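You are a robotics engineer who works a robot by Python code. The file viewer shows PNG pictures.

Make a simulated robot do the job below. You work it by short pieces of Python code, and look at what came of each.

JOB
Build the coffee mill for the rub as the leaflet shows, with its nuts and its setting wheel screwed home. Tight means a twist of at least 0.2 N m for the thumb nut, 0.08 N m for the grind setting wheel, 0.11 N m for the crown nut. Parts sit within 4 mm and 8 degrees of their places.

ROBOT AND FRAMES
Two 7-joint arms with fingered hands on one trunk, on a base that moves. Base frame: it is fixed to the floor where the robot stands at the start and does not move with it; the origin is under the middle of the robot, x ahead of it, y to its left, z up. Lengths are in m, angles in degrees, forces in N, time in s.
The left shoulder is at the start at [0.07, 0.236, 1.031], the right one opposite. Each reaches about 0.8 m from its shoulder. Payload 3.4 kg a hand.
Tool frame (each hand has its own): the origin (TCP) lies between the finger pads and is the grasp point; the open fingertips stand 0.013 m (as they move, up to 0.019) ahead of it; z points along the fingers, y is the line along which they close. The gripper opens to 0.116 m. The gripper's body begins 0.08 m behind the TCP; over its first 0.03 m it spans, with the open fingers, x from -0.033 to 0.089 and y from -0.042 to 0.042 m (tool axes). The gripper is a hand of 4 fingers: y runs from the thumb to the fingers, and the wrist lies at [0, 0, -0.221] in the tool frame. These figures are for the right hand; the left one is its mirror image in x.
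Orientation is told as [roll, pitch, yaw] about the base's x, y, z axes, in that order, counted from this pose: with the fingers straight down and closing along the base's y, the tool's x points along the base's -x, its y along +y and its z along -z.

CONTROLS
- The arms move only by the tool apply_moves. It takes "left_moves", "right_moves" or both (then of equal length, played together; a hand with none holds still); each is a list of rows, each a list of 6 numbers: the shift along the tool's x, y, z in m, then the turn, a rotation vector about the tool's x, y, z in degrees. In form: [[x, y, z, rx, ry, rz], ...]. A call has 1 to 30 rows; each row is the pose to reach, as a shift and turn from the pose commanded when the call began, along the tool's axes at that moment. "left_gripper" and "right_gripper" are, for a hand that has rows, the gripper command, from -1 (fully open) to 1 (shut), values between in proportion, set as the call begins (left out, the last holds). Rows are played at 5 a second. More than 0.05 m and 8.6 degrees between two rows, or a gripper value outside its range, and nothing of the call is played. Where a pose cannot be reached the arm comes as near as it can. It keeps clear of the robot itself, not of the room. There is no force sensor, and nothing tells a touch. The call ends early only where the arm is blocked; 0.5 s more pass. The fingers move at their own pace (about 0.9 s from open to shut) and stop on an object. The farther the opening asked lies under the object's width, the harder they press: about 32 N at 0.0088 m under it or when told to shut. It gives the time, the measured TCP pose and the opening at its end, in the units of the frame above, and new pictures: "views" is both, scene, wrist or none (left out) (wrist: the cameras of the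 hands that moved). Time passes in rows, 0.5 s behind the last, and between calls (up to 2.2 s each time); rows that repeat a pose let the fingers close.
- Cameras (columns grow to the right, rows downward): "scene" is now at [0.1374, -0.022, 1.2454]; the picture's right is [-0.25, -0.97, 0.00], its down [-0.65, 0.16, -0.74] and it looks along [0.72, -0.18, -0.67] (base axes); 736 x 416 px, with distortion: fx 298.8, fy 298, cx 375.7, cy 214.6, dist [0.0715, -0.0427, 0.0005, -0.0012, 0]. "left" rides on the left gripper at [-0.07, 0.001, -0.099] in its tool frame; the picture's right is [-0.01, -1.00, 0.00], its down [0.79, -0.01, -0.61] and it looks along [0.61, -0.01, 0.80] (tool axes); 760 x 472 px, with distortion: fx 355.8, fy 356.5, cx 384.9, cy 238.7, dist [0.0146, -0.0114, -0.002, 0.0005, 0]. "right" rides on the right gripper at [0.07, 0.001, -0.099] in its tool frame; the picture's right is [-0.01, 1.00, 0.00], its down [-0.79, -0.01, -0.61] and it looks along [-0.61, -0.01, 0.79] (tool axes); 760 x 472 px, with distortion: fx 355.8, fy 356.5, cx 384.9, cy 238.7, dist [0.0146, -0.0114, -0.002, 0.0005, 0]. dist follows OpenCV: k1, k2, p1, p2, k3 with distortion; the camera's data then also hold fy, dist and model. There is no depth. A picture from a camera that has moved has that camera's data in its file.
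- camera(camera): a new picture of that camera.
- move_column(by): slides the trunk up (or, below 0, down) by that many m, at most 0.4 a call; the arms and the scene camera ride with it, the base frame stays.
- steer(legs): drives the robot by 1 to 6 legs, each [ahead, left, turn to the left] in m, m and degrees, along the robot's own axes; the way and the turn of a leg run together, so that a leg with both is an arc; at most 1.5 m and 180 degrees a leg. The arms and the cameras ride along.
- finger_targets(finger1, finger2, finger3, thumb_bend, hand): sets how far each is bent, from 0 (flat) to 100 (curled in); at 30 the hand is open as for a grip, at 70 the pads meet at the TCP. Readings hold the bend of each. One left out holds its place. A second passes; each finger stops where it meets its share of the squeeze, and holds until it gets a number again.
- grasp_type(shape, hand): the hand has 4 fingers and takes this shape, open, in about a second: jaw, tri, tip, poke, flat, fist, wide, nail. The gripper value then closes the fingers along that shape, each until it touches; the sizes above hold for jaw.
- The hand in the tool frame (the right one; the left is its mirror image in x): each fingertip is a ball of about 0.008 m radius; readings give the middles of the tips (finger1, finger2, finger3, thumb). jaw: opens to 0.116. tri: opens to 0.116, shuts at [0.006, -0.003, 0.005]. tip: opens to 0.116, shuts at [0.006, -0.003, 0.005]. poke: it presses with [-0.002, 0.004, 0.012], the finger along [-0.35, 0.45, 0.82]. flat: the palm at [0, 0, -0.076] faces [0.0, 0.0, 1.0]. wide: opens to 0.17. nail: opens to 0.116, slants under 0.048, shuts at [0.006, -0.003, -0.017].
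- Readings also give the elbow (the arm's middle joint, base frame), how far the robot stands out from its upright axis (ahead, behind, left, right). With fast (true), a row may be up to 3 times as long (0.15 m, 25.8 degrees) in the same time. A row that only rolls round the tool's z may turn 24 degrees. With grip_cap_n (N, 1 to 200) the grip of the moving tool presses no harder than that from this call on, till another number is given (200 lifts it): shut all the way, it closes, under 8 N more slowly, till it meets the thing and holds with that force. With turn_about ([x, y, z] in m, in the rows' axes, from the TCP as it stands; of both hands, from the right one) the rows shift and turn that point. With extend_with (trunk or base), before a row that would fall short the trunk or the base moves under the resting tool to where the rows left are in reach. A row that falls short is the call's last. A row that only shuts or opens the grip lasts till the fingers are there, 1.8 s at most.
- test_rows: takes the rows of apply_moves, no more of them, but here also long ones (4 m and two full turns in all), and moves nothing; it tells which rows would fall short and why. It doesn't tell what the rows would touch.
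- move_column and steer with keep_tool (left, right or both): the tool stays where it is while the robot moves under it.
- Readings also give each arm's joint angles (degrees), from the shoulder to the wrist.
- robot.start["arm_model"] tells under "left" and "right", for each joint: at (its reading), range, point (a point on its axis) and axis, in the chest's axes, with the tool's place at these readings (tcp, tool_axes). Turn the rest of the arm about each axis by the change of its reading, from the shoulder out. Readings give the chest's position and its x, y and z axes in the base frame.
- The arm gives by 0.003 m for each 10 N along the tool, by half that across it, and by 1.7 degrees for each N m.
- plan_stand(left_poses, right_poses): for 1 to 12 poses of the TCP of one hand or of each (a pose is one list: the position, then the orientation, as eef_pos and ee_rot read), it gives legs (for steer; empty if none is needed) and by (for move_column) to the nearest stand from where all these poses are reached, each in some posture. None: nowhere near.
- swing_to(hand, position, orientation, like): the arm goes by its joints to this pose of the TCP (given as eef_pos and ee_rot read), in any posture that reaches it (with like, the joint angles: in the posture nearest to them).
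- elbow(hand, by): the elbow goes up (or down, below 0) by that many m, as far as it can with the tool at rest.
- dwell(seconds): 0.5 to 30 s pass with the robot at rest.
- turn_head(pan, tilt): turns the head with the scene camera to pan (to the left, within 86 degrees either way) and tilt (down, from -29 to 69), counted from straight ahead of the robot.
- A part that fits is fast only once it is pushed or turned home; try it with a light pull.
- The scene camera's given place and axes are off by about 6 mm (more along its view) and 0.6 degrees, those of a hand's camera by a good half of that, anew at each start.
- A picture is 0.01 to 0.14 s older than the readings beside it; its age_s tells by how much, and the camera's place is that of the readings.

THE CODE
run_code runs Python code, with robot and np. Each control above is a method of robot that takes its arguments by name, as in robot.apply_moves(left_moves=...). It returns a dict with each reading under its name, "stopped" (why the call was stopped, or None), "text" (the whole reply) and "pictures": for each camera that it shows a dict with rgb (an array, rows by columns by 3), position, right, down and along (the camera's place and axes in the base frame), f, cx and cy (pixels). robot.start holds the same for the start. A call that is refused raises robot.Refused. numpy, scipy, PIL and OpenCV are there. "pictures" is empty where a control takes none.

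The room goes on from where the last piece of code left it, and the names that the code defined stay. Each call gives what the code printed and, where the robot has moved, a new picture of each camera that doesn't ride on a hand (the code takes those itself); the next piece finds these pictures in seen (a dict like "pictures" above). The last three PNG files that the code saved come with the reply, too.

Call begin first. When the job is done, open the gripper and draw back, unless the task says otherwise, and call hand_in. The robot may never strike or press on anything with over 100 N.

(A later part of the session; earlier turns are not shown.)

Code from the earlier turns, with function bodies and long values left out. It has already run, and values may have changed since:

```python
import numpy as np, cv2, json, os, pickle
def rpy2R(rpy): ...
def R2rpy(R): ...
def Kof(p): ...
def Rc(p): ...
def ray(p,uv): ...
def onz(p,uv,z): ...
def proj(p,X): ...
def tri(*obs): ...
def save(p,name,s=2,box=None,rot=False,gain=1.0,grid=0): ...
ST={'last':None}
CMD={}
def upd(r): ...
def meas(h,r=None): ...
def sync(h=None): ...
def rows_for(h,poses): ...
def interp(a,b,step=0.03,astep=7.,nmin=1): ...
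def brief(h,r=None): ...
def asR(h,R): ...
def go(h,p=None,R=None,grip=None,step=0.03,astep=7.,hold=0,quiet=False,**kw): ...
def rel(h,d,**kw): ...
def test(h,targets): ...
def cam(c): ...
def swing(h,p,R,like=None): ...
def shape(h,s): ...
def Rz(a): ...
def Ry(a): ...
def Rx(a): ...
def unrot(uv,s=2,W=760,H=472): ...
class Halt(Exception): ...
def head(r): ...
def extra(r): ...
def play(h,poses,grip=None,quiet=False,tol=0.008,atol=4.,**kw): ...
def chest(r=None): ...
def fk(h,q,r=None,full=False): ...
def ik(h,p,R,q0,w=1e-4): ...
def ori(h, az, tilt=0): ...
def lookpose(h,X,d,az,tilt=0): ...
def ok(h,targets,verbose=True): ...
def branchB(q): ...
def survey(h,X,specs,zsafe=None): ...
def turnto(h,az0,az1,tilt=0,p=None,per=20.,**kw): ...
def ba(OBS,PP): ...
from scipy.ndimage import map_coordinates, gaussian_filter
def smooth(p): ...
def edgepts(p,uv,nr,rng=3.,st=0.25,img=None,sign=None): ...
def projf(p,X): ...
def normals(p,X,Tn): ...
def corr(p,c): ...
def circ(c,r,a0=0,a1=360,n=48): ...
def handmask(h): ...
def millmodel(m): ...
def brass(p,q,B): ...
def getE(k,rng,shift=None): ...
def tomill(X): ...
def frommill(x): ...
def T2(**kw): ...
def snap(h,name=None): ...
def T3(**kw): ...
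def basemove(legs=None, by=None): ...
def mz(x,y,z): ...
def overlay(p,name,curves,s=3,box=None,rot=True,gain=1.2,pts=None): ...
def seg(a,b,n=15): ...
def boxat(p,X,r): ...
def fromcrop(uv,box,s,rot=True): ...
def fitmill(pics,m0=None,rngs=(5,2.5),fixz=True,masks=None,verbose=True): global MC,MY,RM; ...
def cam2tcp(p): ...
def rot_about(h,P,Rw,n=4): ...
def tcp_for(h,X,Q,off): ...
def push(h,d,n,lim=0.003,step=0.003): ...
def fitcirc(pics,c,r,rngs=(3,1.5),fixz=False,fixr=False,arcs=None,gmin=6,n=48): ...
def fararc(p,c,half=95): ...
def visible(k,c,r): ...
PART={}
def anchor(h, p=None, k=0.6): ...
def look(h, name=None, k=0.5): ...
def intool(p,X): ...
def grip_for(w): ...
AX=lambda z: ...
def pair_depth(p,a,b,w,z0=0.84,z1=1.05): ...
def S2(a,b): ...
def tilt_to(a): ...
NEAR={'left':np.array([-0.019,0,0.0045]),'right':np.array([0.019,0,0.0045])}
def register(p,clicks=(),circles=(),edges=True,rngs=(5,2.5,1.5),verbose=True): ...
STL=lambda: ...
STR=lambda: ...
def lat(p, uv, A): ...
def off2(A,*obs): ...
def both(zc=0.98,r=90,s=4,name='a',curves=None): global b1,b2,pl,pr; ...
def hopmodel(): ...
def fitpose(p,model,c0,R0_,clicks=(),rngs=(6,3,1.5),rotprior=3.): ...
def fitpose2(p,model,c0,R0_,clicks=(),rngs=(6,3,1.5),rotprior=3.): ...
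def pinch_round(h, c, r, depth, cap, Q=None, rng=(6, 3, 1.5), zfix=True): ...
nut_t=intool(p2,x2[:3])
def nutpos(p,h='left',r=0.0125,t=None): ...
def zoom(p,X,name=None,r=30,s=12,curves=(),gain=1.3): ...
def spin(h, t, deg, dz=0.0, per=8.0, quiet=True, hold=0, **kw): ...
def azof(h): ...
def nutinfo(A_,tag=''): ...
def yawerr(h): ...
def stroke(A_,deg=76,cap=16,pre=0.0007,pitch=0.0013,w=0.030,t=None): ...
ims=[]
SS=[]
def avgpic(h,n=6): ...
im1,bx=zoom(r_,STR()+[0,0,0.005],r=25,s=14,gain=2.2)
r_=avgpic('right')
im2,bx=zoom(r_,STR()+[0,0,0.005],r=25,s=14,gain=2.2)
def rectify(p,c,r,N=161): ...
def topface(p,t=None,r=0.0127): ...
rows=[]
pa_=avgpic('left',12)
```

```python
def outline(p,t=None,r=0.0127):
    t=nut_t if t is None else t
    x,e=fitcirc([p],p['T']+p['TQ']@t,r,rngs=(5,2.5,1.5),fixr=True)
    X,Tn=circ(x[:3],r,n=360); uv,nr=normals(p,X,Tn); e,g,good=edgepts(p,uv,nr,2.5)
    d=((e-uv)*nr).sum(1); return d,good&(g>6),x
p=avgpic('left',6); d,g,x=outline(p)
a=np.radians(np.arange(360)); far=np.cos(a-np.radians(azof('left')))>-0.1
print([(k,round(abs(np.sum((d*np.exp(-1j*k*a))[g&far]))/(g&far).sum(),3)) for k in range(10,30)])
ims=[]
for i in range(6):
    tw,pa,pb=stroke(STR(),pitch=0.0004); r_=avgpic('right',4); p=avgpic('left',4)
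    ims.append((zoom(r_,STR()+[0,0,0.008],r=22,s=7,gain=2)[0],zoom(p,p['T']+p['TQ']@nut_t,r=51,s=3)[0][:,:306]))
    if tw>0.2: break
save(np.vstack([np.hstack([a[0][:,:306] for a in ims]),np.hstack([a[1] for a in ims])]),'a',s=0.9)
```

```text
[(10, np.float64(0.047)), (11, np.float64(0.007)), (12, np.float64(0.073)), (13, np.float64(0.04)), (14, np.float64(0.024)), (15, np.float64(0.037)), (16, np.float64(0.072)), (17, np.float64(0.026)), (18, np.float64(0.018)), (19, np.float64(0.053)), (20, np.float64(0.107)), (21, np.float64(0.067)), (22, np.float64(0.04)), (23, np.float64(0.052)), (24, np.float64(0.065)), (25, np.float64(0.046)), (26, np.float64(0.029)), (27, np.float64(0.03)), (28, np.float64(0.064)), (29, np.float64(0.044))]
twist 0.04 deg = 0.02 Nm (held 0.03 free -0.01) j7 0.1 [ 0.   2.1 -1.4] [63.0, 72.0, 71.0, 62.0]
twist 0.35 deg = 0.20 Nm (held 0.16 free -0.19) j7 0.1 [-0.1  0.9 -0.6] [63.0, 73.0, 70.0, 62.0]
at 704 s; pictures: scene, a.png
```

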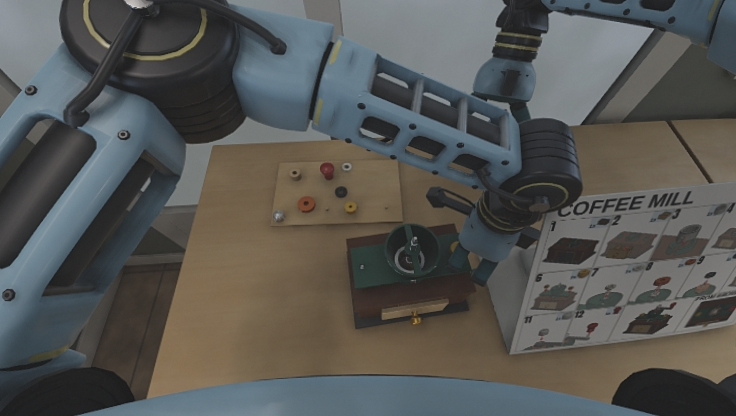

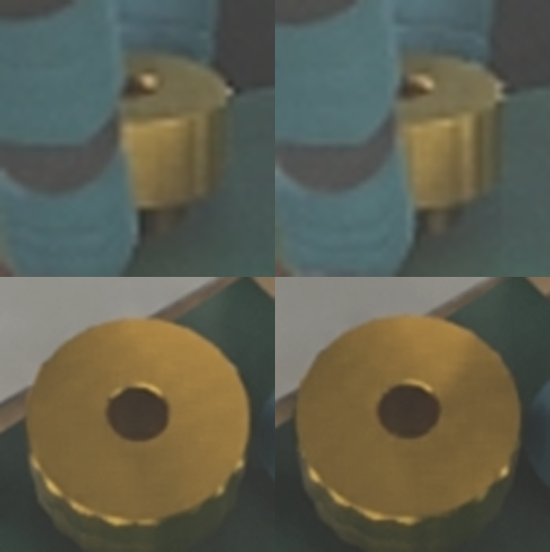

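```python
def flutepic():
    p=avgpic('left',4); x,e=fitcirc([p],p['T']+p['TQ']@nut_t,0.0127,rngs=(5,2.5,1.5),fixr=True)
    im,R=rectify(p,x[:3],0.016,N=300); return np.clip(im*1.3,0,255).astype(np.uint8)
ims=[flutepic()]
for i in range(4):
    tw,pa,pb=stroke(STR(),deg=27,pitch=0.0,pre=0.0003); ims.append(flutepic())
save(np.hstack(ims),'a',s=1)
```

```text
twist 0.22 deg = 0.13 Nm (held 0.18 free -0.03) j7 0.3 [-0.5 -0.5  0.1] [63.0, 71.0, 72.0, 63.0]
twist 0.50 deg = 0.29 Nm (held 0.35 free -0.15) j7 0.5 [ 0.2  0.2 -0.5] [63.0, 71.0, 72.0, 63.0]
twist 0.40 deg = 0.23 Nm (held 0.18 free -0.22) j7 0.3 [ 0.5  0.5 -0.7] [63.0, 71.0, 72.0, 63.0]
twist 0.24 deg = 0.14 Nm (held 0.08 free -0.16) j7 0.2 [-0.1  1.5 -1.3] [63.0, 72.0, 71.0, 62.0]
at 729 s; pictures: scene, a.png
```

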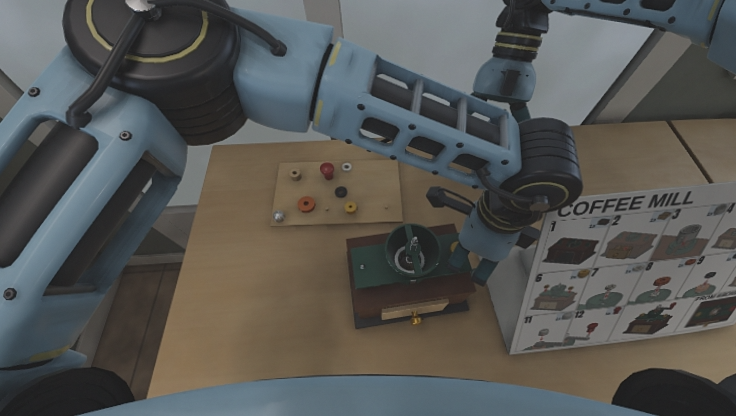

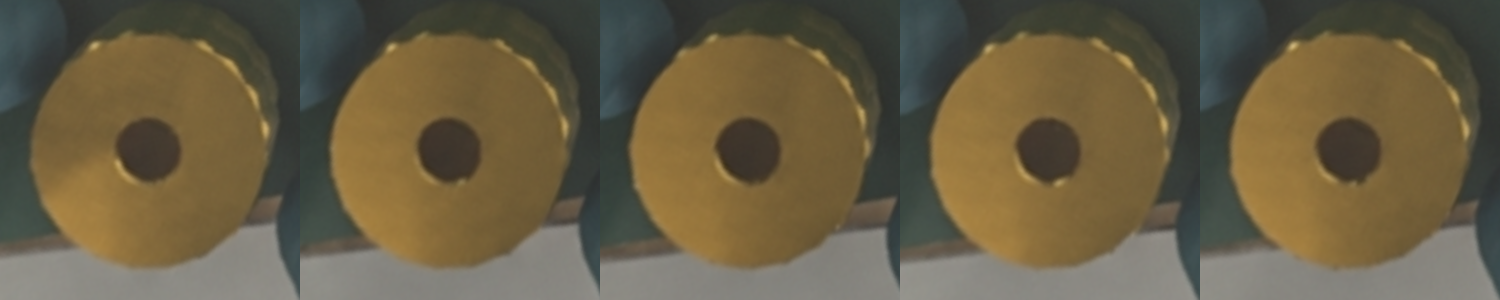

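```python
ims=[flutepic()]
for i in range(4):
    tw,pa,pb=stroke(STR(),deg=24,cap=27,pitch=0.0,pre=0.0003); ims.append(flutepic())
save(np.hstack(ims),'a',s=1)
```

```text
twist 0.41 deg = 0.24 Nm (held 0.32 free -0.09) j7 0.4 [ 1.  -2.9 -0.1] [63.0, 71.0, 73.0, 64.0]
twist 0.19 deg = 0.11 Nm (held 0.09 free -0.10) j7 0.1 [ 1.8 -0.5 -1.6] [62.0, 71.0, 73.0, 64.0]
twist 0.32 deg = 0.19 Nm (held 0.41 free 0.09) j7 0.3 [ 1.   0.5 -1.2] [63.0, 72.0, 72.0, 63.0]
twist 0.26 deg = 0.16 Nm (held -0.02 free -0.28) j7 0.3 [ 1.5 -1.3  0.2] [63.0, 72.0, 72.0, 63.0]
at 752 s; pictures: scene, a.png
```

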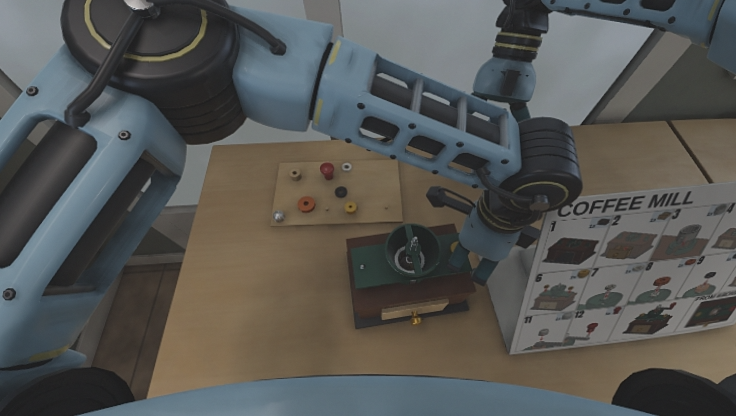

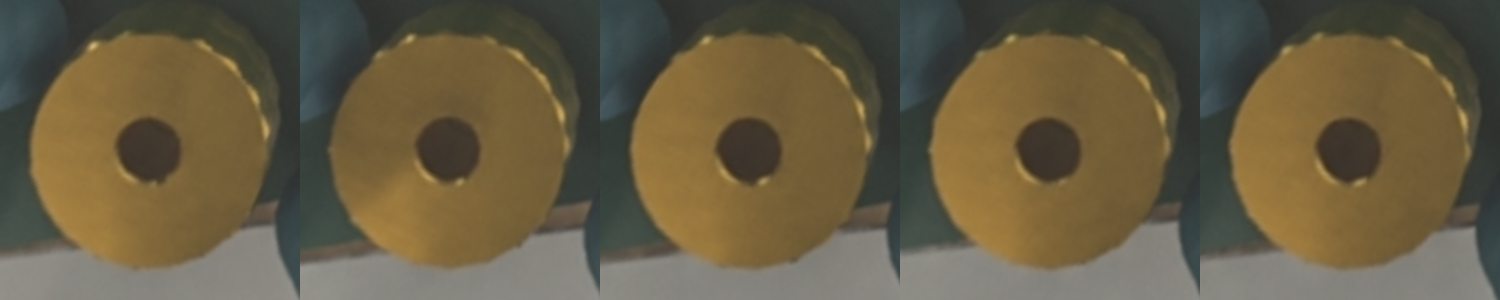

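```python
zsave=CMD['left'][0].copy()
rel('left',[0,0,0.0035],hold=1,quiet=True); e0=(cam2tcp(snap('left'))[0]*0.6+0.4*meas('left')[0]-CMD['left'][0])[2]
go('left',grip=1,hold=3,grip_cap_n=200); print(ST['last']['left_fingertips'],e0)
ims=[]
for i in range(6):
    rel('left',[0,0,-0.002],step=0.001,quiet=True,tol=0.015)
    p=look('left',k=0); e=(cam2tcp(p)[0]*0.6+0.4*meas('left')[0]-CMD['left'][0])[2]-e0
    x,_=fitcirc([p],p['T']+p['TQ']@(nut_t+[0,0,0.002]),0.0127,rngs=(8,4,1.5),fixr=True)
    print(i,'lag mm',round(e*1000,1),'F',round(e/0.0003,1),ST['last']['left_bend'],np.array(ST['last']['left_fingertips'])[[0,3]].ravel(),(intool(p,x[:3])*1000).round(1))
    ims.append(zoom(look('right',k=0),STR()+[0,0,0.008],r=22,s=6,gain=2)[0])
rel('left',[0,0,0.006],step=0.002,quiet=True,tol=0.015)
go('left',grip=grip_for(0.03),hold=2,quiet=True,tol=0.015)
go('left',zsave,step=0.002,hold=1)
save(np.hstack(ims),'a',s=1)
```

```text
t=754.4 left pos=[ 0.6854 -0.2654  0.9731] rot=[0.2, 0.1, 61.5] err_mm=[0.3 0.4 0. ] erot=[ 0.   0.2 -0.3] w=0.0139 bend=[62.0, 71.0, 72.0, 64.0] J=[104.6, -14.5, -105.3, 89.4, -74.9, 71.5, 71.0] stop=None
[[-0.019, 0.0198, 0.0035], [0.0191, 0.0067, 0.0032], [0.019, -0.0037, 0.0025], [-0.0174, -0.016, 0.0042]] -0.0006536683749014394
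0 lag mm 1.9 F 6.2 [63.0, 71.0, 73.0, 64.0] [-0.0195  0.0199  0.0037 -0.0183 -0.0147  0.0033] [-20.    2.9  -0.4]
1 lag mm 3.3 F 10.9 [63.0, 71.0, 73.0, 64.0] [-0.0195  0.0199  0.0037 -0.0183 -0.0147  0.0033] [-20.    2.8  -0.8]
2 lag mm 4.9 F 16.2 [63.0, 71.0, 73.0, 63.0] [-0.0195  0.0199  0.0037 -0.0183 -0.0147  0.0033] [-19.6   2.6  -0.4]
3 lag mm 5.5 F 18.3 [63.0, 71.0, 73.0, 63.0] [-0.0195  0.0199  0.0037 -0.019  -0.015   0.0025] [-19.6   2.5  -0.7]
4 lag mm 7.6 F 25.3 [63.0, 71.0, 73.0, 63.0] [-0.0195  0.0199  0.0037 -0.019  -0.015   0.0025] [-20.1   2.5  -1.9]
5 lag mm 9.2 F 30.7 [63.0, 71.0, 73.0, 63.0] [-0.0195  0.0199  0.0037 -0.0181 -0.0152  0.003 ] [-19.8   2.7  -2.6]
t=763.0 left pos=[ 0.6864 -0.2646  0.9687] rot=[0.3, 0.2, 61.6] err_mm=[ 1.3  1.2 -0.9] erot=[-0.   0.4 -0.2] w=0.0311 bend=[60.0, 60.0, 60.0, 59.0] J=[104.2, -14.7, -105.8, 89.3, -75.2, 71.1, 71.0] stop=None
at 763 s; pictures: scene, a.png
```

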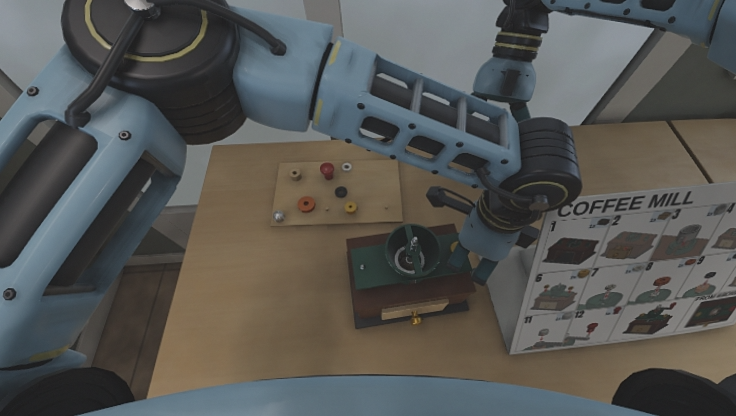

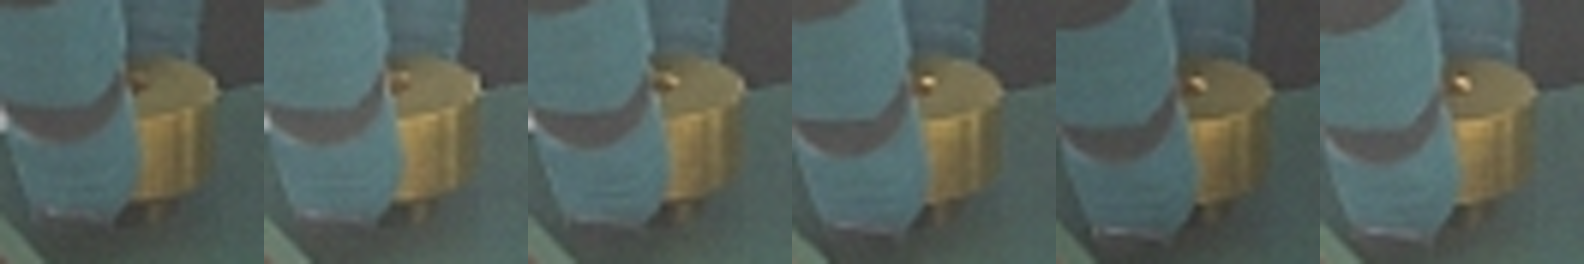

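```python
rel('left',CMD['left'][1]@[-0.0005,0.0006,0]+[0,0,0.001],quiet=True)
ims=[flutepic()]
for i in range(3):
    tw,pa,pb=stroke(STR(),deg=20,cap=200,pitch=0.0,pre=0.0); ims.append(flutepic())
save(np.hstack(ims),'a',s=1.2)
```

```text
twist 0.30 deg = 0.18 Nm (held 0.46 free 0.16) j7 0.2 [ 1.8  0.8 -0.5] [63.0, 71.0, 72.0, 62.0]
twist 0.25 deg = 0.15 Nm (held 0.38 free 0.12) j7 0.3 [ 0.1 -1.3 -0.1] [64.0, 72.0, 72.0, 62.0]
twist 0.13 deg = 0.08 Nm (held -0.04 free -0.17) j7 0.0 [0.2 1.2 0.3] [63.0, 72.0, 71.0, 63.0]
at 780 s; pictures: scene, a.png
```

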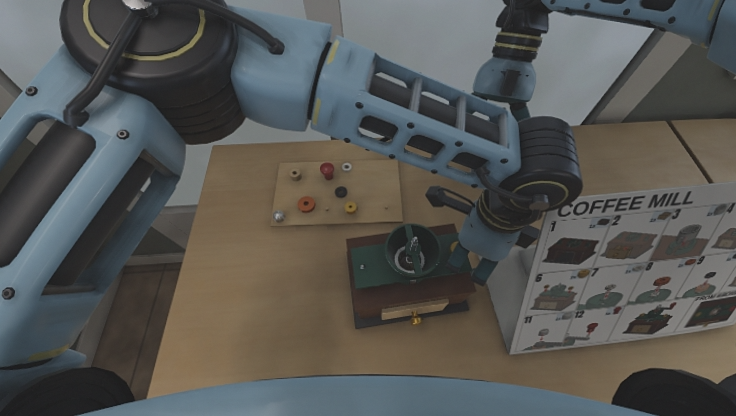

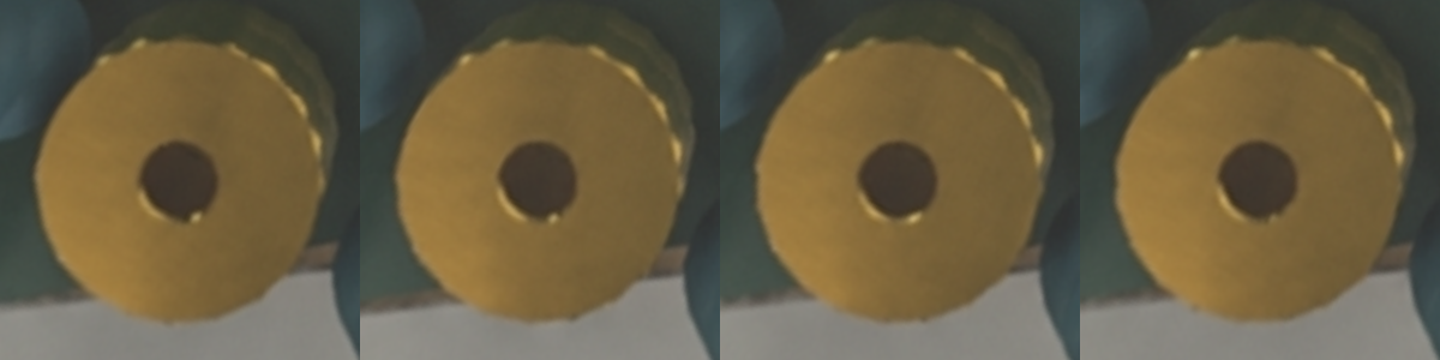

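```python
def flutephase(n=6):
    p=avgpic('left',n); x,e=fitcirc([p],p['T']+p['TQ']@nut_t,0.0127,rngs=(5,2.5,1.5),fixr=True)
    az=azof('left'); a=np.radians(np.arange(az+180-62,az+180+62,0.5)); out=[]
    X=x[:3]+0.0122*np.c_[np.cos(a),np.sin(a),0*a]; uv=projf(p,X); v_=map_coordinates(p['rgb'].astype(float).sum(-1),[uv[:,1],uv[:,0]],order=1)
    v_=(v_-gaussian_filter(v_,20))*np.hanning(len(a)); z=np.sum(v_*np.exp(1j*20*a))
    im,R=rectify(p,x[:3],0.016,N=300)
    return round(np.degrees(np.angle(z))/20,1),round(abs(z)),np.clip(im*1.3,0,255).astype(np.uint8)
ph=flutephase(); print(ph[:2]); ims=[ph[2]]
for dg in (9,45,9,45):
    tw,pa,pb=stroke(STR(),deg=dg,cap=200,pitch=0.0,pre=0.0); ph=flutephase(); print(dg,ph[:2]); ims.append(ph[2])
save(np.hstack(ims),'a',s=1)
```

```text
(np.float64(8.8), 668)
twist 0.11 deg = 0.06 Nm (held 0.01 free -0.10) j7 0.1 [ 1.4 -0.6  0. ] [63.0, 72.0, 72.0, 63.0]
9 (np.float64(8.4), 778)
twist 0.53 deg = 0.31 Nm (held 0.46 free -0.07) j7 0.6 [ 1.3  1.7 -1.8] [63.0, 72.0, 72.0, 63.0]
45 (np.float64(-7.4), 944)
twist 0.35 deg = 0.21 Nm (held 0.51 free 0.16) j7 0.3 [ 1.7  0.4 -0.5] [63.0, 72.0, 72.0, 63.0]
9 (np.float64(8.3), 550)
twist 0.46 deg = 0.27 Nm (held 0.45 free -0.01) j7 0.6 [ 3.   5.6 -2.2] [64.0, 72.0, 72.0, 64.0]
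45 (np.float64(-2.1), 1005)
at 804 s; pictures: scene, a.png
```

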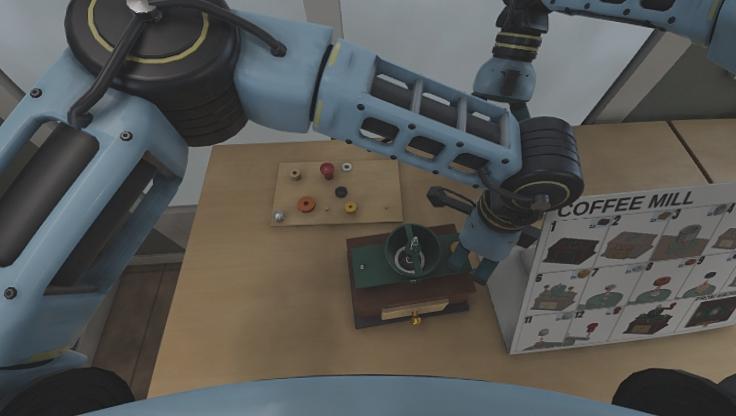

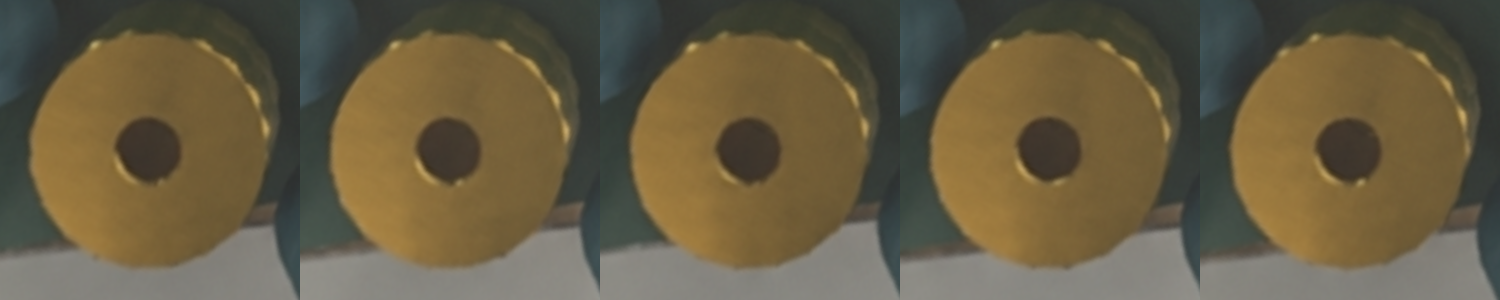

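```python
go('left',grip=grip_for(0.036),hold=1,quiet=True)
spin('left',nut_t,38)
rel('left',[0,0,0.06],step=0.012,quiet=True)
p=look('left','t'); r_=look('right')
save(np.hstack([overlay(r_,None,[[STR(),STL(),AX(1.0372)]],s=3,box=boxat(r_,mz(0,-0.03,0.96),120),gain=1.5),overlay(p,None,[[STR()+[0,0,0.0135]]],s=3,box=boxat(p,STR(),120))]),'b',s=1)
rel('left',[0,0,0.07],step=0.02,quiet=True)
OBS_R=(CMD['right'][0].copy(),CMD['right'][1].copy())
rel('right',[0,0,0.12],quiet=True); go('right',(0.80,-0.40,1.24),ori('right',165))
NA=PART['nA'][:3].copy()
go('left',(0.80,-0.10,1.10),ori('left',-90),quiet=True)
turnto('left',-90,-225)
Q=ori('left',-225)
go('left',tcp_for('left',NA+[0,0,0.06],Q,NEAR['left']),Q,grip=grip_for(0.036),quiet=True); anchor('left')
go('left',tcp_for('left',NA+[0,0,0.022],Q,NEAR['left']),Q,step=0.01,hold=1)
p=look('left','t')
x,e=fitcirc([p],NA,0.0125,rngs=(8,4,1.5),fixz=True); print(x,e,intool(p,x[:3]))
overlay(p,'a',[circ(x[:3],x[3])[0]],s=1.5)
```

```text
t=812.7 right pos=[ 0.8023 -0.3992  1.2404] rot=[-0.2, 0.0, 164.9] err_mm=[2.3 0.8 0.4] erot=[ 0.2 -0.1 -0.1] w=0.1158 bend=[30.0, 30.0, 30.0, 30.0] J=[147.7, 55.5, -119.8, 98.2, -57.1, 105.4, -36.0] stop=None
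t=816.7 left pos=[ 0.8008 -0.0988  1.0997] rot=[-0.2, 0.2, -45.0] err_mm=[ 0.8  1.2 -0.3] erot=[-0.   0.3  0. ] w=0.0351 bend=[58.0, 58.0, 57.0, 58.0] J=[103.2, 20.6, -87.5, 98.4, -76.6, 95.1, -56.5] stop=None
t=820.0 left pos=[ 0.8219 -0.0465  0.8924] rot=[-0.2, 0.3, -44.9] err_mm=[ 1.3 -1.3  1.4] erot=[0.1 0.4 0.1] w=0.0351 bend=[58.0, 58.0, 57.0, 58.0] J=[85.1, 27.7, -103.9, 99.0, -96.9, 74.9, -62.2] stop=None
[ 0.8345 -0.059   0.8645  0.0125] 0.10354514585951058 [-0.0186  0.0001  0.027 ]
at 820 s; pictures: scene, b.png, a.png
```

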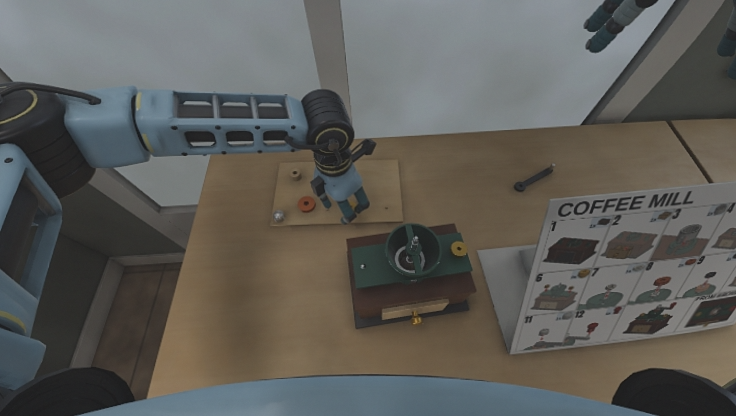

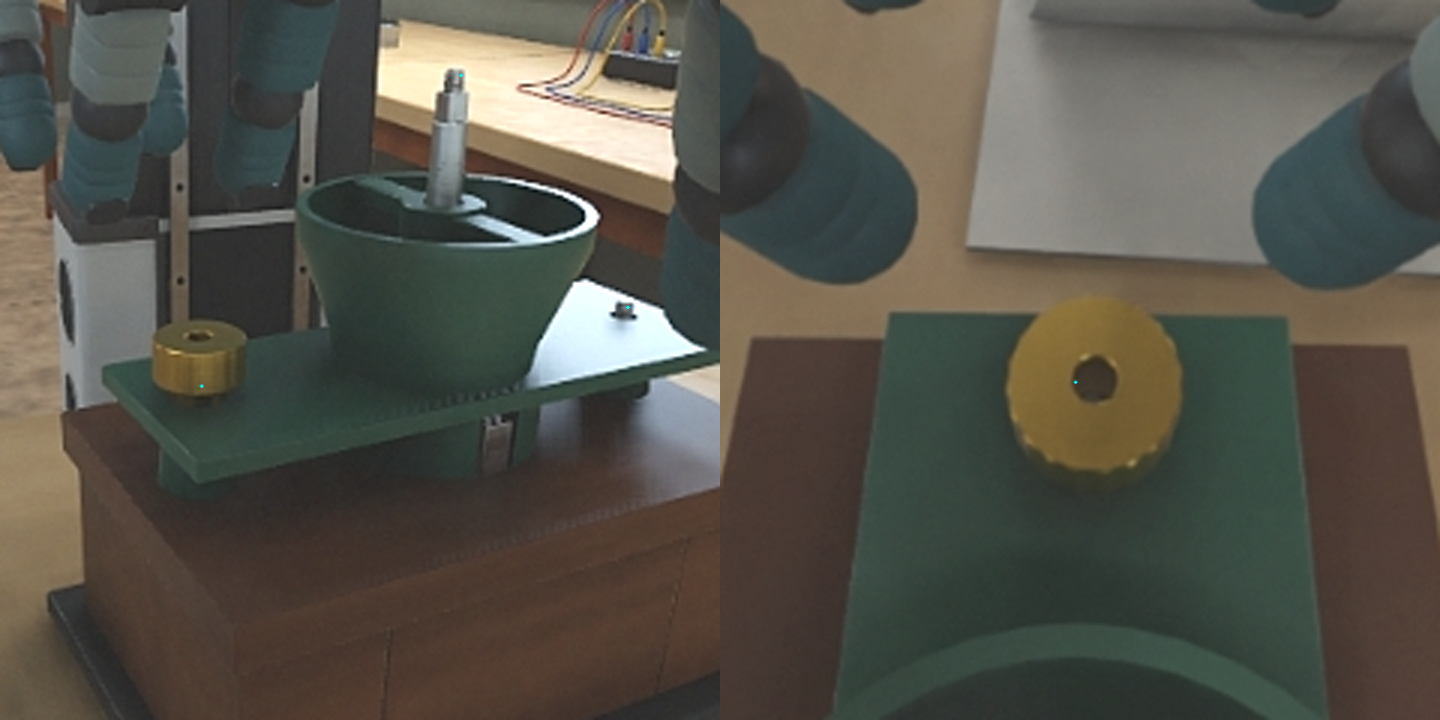

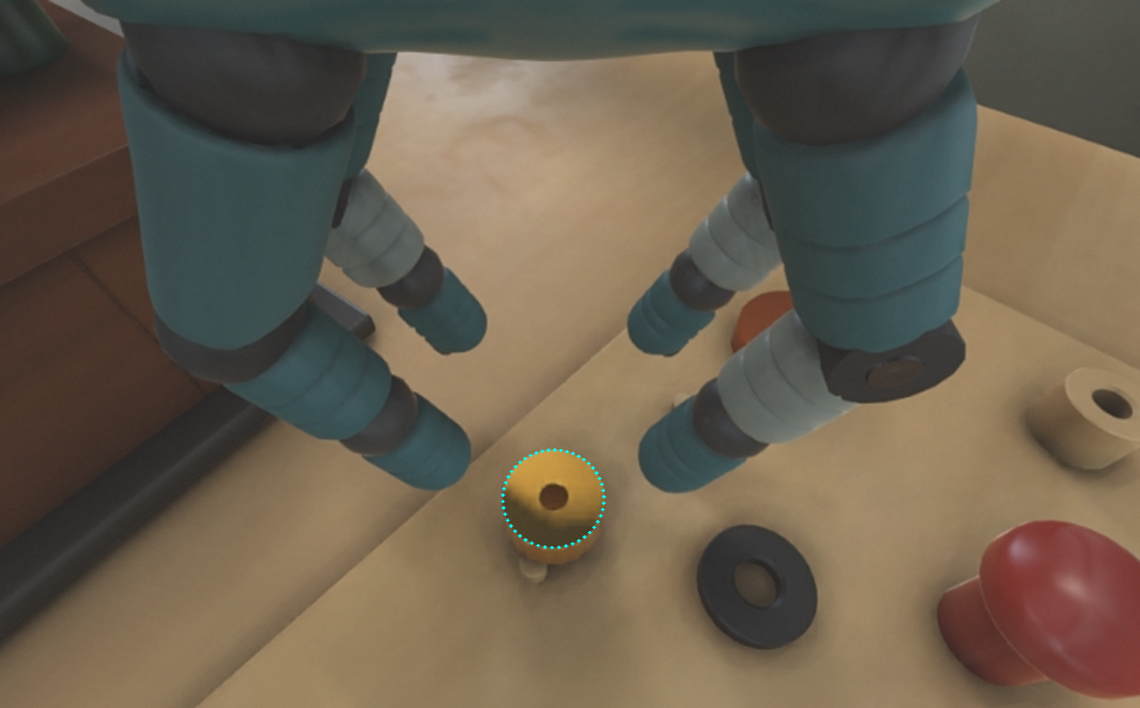

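```python
import inspect
p=look('left',k=0)
x2,e=fitcirc([p],x[:3],0.0125,rngs=(6,3,1.5),fixz=True); print(x2,e,x)
im,bx=zoom(p,x2[:3],r=90,s=4); print(type(im))
save(p,'a.png')
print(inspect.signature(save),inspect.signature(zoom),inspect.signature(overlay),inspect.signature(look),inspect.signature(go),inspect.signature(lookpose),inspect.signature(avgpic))
import PIL.Image as I
(im if hasattr(im,'save') else I.fromarray(im)).save('b.png')
print(nut_t)
```

```text
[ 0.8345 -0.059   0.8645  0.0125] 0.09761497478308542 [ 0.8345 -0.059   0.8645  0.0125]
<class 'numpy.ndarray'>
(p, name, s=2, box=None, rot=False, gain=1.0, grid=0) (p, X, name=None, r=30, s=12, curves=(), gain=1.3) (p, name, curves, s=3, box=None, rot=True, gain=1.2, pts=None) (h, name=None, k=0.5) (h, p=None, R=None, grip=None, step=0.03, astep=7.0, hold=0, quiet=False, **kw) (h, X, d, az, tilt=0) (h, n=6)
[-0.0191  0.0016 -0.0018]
at 820 s; pictures: a.png, b.png
```

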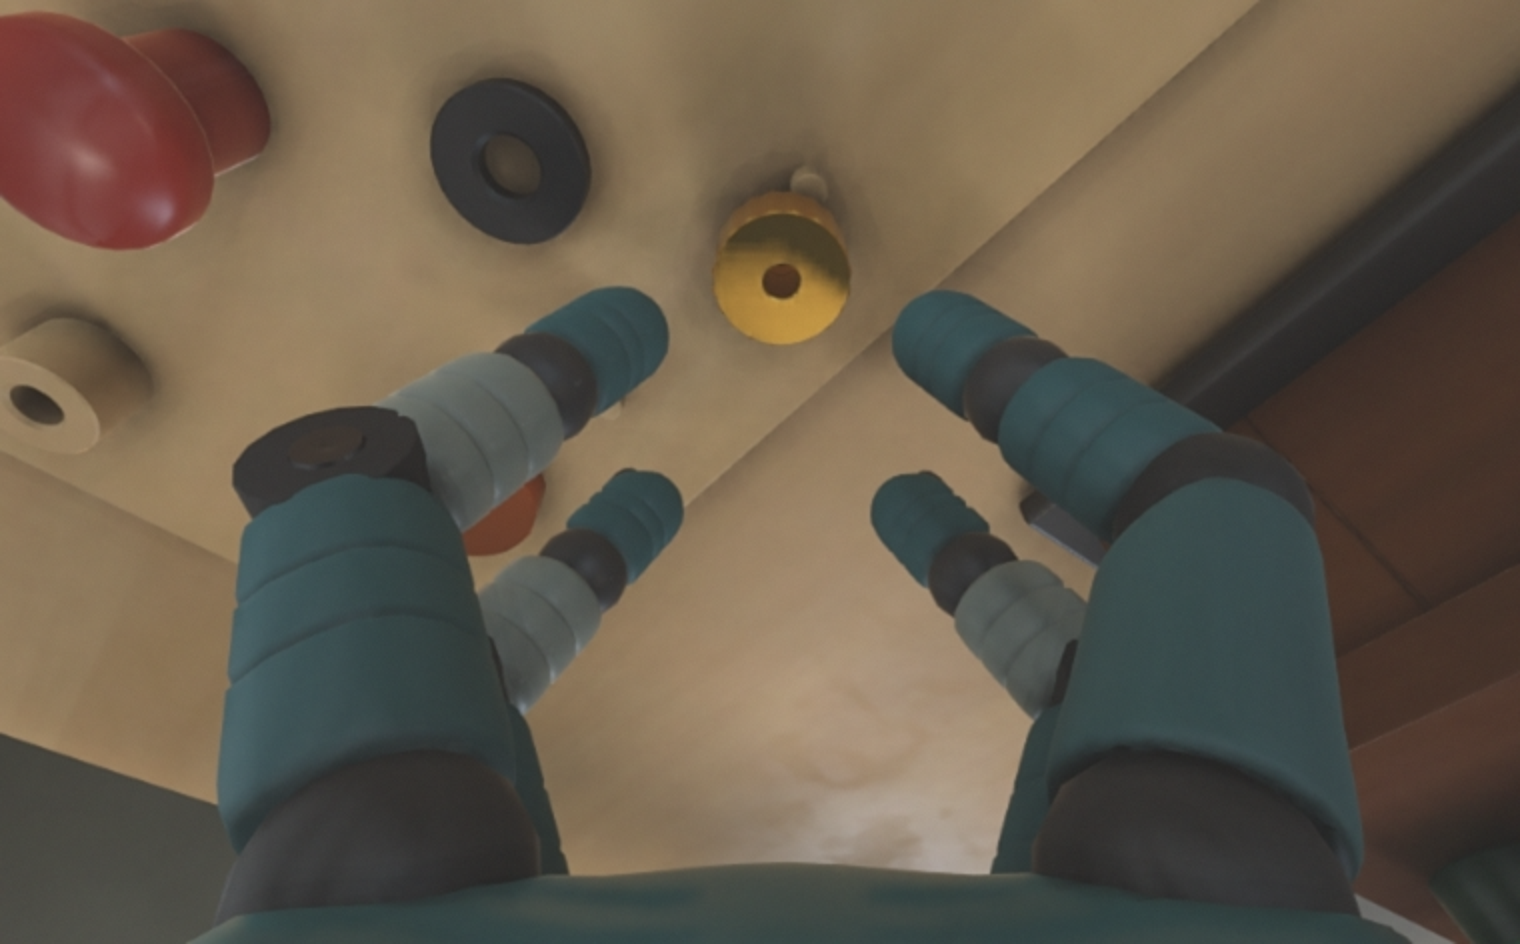

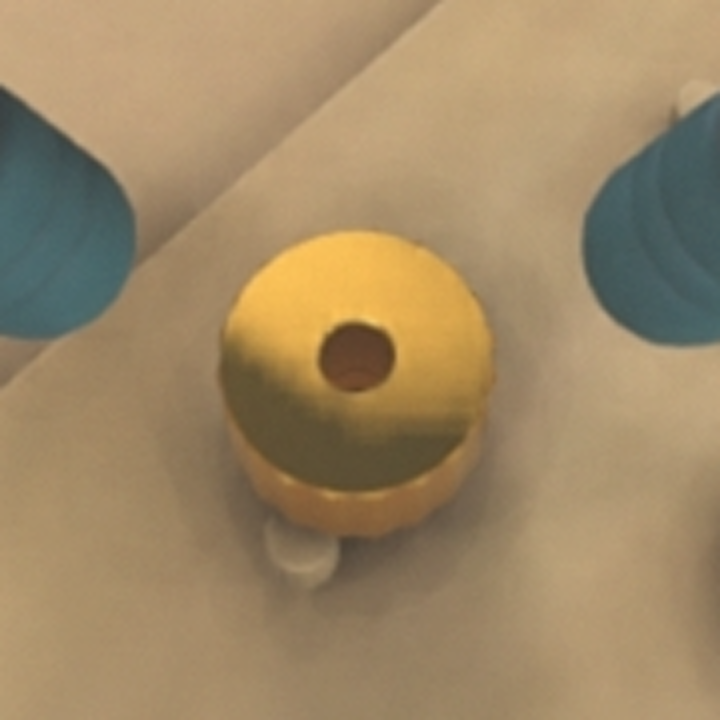

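```python
p0,p1=pinch_round('left',x[:3],0.0125,0.0055,16)
rel('left',[0,0,0.012],step=0.004,quiet=True); rel('left',[0,0,0.04],step=0.01,hold=1)
p2=look('left',k=0)
xx,e=fitcirc([p2],p2['T']+p2['TQ']@nut_t,0.0127,rngs=(5,2.5,1.5),fixr=True); nt2=intool(p2,xx[:3]); print(nt2*1000,e,nut_t*1000)
def sv(ims,name):
    ims=[np.asarray(i) for i in ims]; H=max(i.shape[0] for i in ims)
    ims=[np.pad(i,((0,H-i.shape[0]),(0,0),(0,0))) for i in ims]
    I.fromarray(np.hstack(ims).astype(np.uint8)).save(name)
sv([zoom(p,p['T']+p['TQ']@nut_t,r=70,s=3)[0] for p in (p0,p1,p2)],'a.png')
```

```text
before close [ 0.835  -0.0578  0.8645  0.0125] 0.12 [ 0.5026  1.1882 -5.5744]
t=824.0 left pos=[ 0.8208 -0.0437  0.8641] rot=[-0.2, 0.2, -44.9] err_mm=[-0.3  1.1  0.6] erot=[-0.   0.3  0.1] w=0.0132 bend=[62.0, 72.0, 71.0, 63.0] J=[82.3, 26.7, -105.5, 96.7, -99.3, 72.2, -62.5] stop=None
[[-0.0186, 0.0204, 0.0042], [0.0192, 0.0041, 0.0035], [0.0196, -0.0055, 0.0046], [-0.018, -0.0158, 0.0043]]
t=826.3 left pos=[ 0.8208 -0.0428  0.9143] rot=[-0.1, 0.3, -44.7] err_mm=[-0.3  2.  -1.2] erot=[0.1 0.3 0.3] w=0.0132 bend=[62.0, 72.0, 71.0, 63.0] J=[87.1, 29.0, -102.0, 101.1, -95.1, 77.3, -62.1] stop=None
[-18.3808   2.8982  -0.8543] 0.21034950297034102 [-19.0603   1.6402  -1.7564]
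at 826 s; pictures: scene, a.png
```

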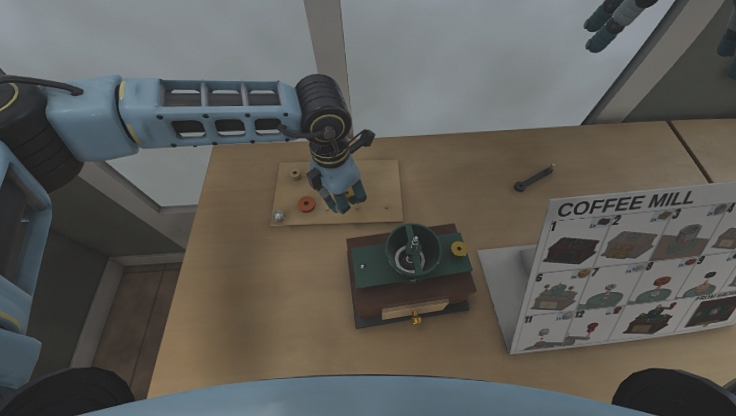

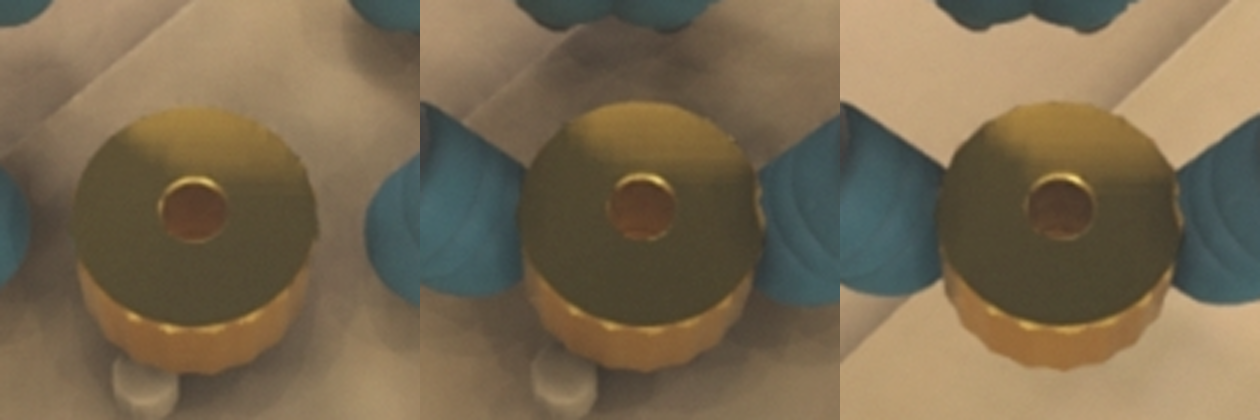

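```python
nut_t=nt2.copy()
A_=STL().copy(); print(A_, OBS_R)
Qm=ori('left',-260)
pc=CMD['left'][0].copy()
go('left',[pc[0],pc[1],1.06],step=0.03,quiet=True)
tgt=tcp_for('left',A_+[0,0,0.10],Qm,nut_t)
print(tgt, ok('left',[(tgt,Qm),(tgt-[0,0,0.09],Qm)]))
go('left',tgt,Qm,step=0.025,hold=1)
go('left',tcp_for('left',A_+[0,0,0.055],Qm,nut_t),Qm,step=0.015,hold=2)
p=look('left','a.png',k=0)
im,bx=zoom(p,A_,r=60,s=8,curves=[circ(A_,0.003)[0]]); sv([im],'b.png'); print(bx)
```

```text
[ 0.6691 -0.0935  0.9585] (array([ 0.8492, -0.2909,  1.0285]), array([[ 0.8365, -0.2588, -0.483 ],
       [-0.2241, -0.9659,  0.1294],
       [-0.5   ,  0.    , -0.866 ]]))
[ 0.663  -0.0759  1.0576] True
t=830.0 left pos=[ 0.6625 -0.0732  1.0574] rot=[-0.2, -0.2, -80.2] err_mm=[-0.5  2.7 -0.2] erot=[-0.2  0.2 -0.2] w=0.0132 bend=[63.0, 72.0, 71.0, 63.0] J=[102.2, 28.9, -87.9, 131.7, -76.8, 88.7, -67.4] stop=None
t=831.2 left pos=[ 0.662  -0.0737  1.0139] rot=[-0.2, -0.2, -80.2] err_mm=[-1.   2.2  1.3] erot=[-0.2  0.2 -0.2] w=0.0132 bend=[63.0, 72.0, 71.0, 63.0] J=[97.8, 28.5, -93.8, 132.7, -84.9, 85.2, -66.4] stop=None
(323, 56, 443, 176)
at 831 s; pictures: scene, b.png
```

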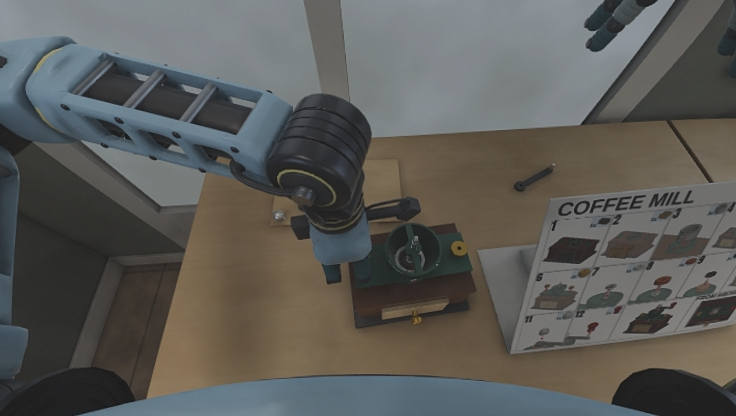

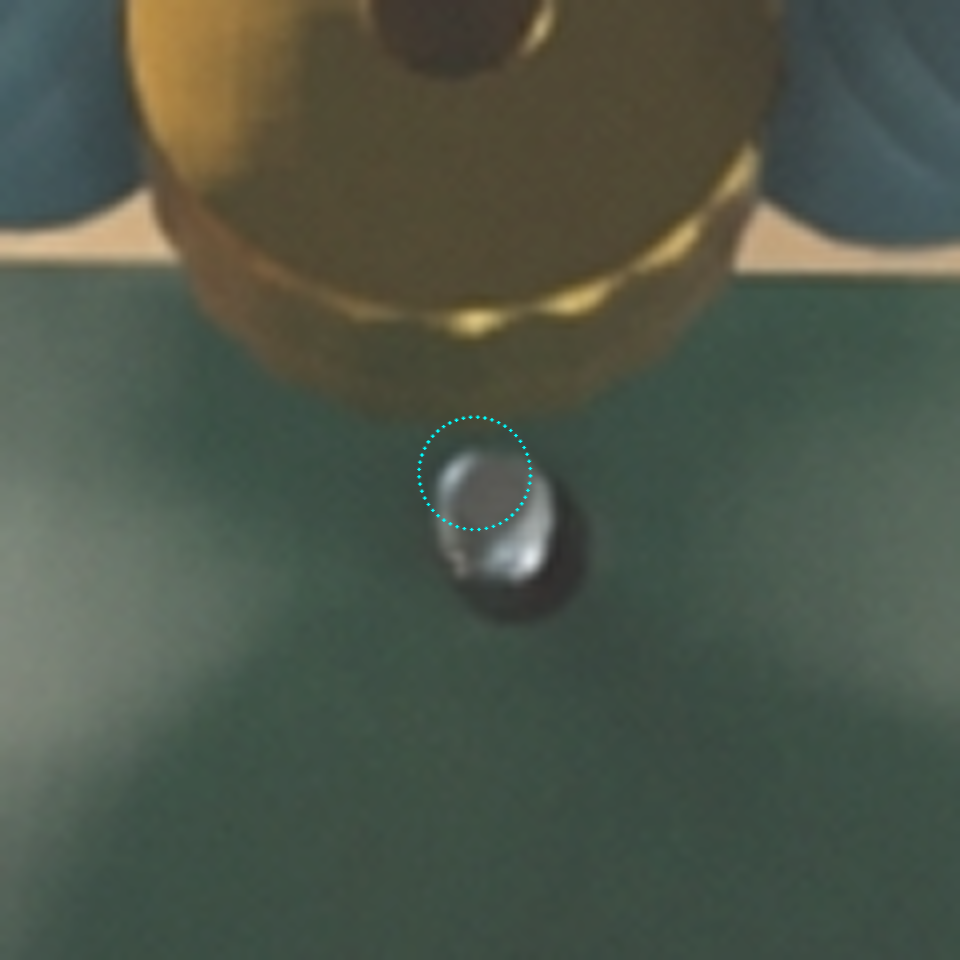

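```python
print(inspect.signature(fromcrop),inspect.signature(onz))
uv=fromcrop([493,497],bx,8); print(uv, projf(p,A_[None])) 
S=onz(p,uv,0.9585); print(S, S-A_)
xx,e=fitcirc([p],p['T']+p['TQ']@nut_t,0.0127,rngs=(5,2.5,1.5),fixr=True); print('nut',xx, intool(p,xx[:3])*1000)
xz,e=fitcirc([p],p['T']+p['TQ']@nut_t,0.0127,rngs=(5,2.5,1.5),fixz=True); print('nut',xz, intool(p,xz[:3])*1000)
print(CMD['right'])
P_,Q_=lookpose('right',A_+[0,0,0.01],0.28,175,-28); print(P_,Q_, ok('right',[(P_,Q_)]))
```

```text
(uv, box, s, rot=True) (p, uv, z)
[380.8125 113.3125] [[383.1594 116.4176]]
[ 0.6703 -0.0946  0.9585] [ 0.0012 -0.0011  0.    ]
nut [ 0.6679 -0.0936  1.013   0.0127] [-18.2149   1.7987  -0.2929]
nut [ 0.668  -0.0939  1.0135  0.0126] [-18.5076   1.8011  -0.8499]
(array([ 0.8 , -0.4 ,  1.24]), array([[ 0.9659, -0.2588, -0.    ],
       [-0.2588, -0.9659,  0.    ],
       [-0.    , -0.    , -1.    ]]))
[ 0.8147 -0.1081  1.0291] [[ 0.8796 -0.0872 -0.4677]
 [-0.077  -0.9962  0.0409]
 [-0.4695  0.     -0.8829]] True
at 831 s; pictures: scene
```

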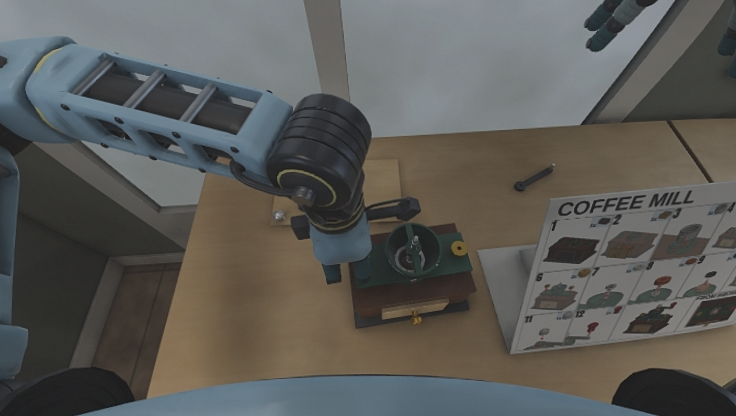

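```python
nut_t=intool(p,xz[:3]); 
d=np.r_[S[:2]-xz[:2],0]; print(d*1000)
rel('left',d,hold=1,quiet=True)
P_,Q_=lookpose('right',A_+[0,0,0.01],0.28,170,-28)
go('right',[0.86,-0.25,1.22],ori('right',170,-14),step=0.03,quiet=True)
go('right',P_+[0,0,0.06],Q_,step=0.03,quiet=True)
go('right',P_,Q_,step=0.02,hold=1)
p=look('left',k=0); A_=S.copy()
im1,bx=zoom(p,A_,r=60,s=6,curves=[circ(A_,0.003)[0]])
rel('left',[0,0,-(0.055-0.0185-0.007)],step=0.008,hold=2)
r_=look('right',k=0); im2,bx2=zoom(r_,A_+[0,0,0.01],r=40,s=9,gain=1.6)
sv([im1,im2],'a.png'); save(r_,'b.png',rot=True)
```

```text
[ 2.306  -0.7878  0.    ]
t=837.5 right pos=[ 0.8136 -0.1203  1.0288] rot=[0.0, -28.3, 170.4] err_mm=[ 0.7  0.4 -0.3] erot=[0.1 0.3 0.4] w=0.1158 bend=[30.0, 30.0, 30.0, 30.0] J=[107.8, 7.6, -118.3, 69.6, -38.4, 87.2, -30.8] stop=None
t=839.4 left pos=[ 0.6648 -0.0746  0.9826] rot=[-0.2, -0.2, -80.2] err_mm=[-0.5  2.1 -0.5] erot=[-0.2  0.2 -0.2] w=0.0132 bend=[63.0, 72.0, 71.0, 63.0] J=[94.6, 27.7, -98.2, 131.9, -91.1, 82.6, -66.2] stop=None
at 839 s; pictures: scene, a.png, b.png
```

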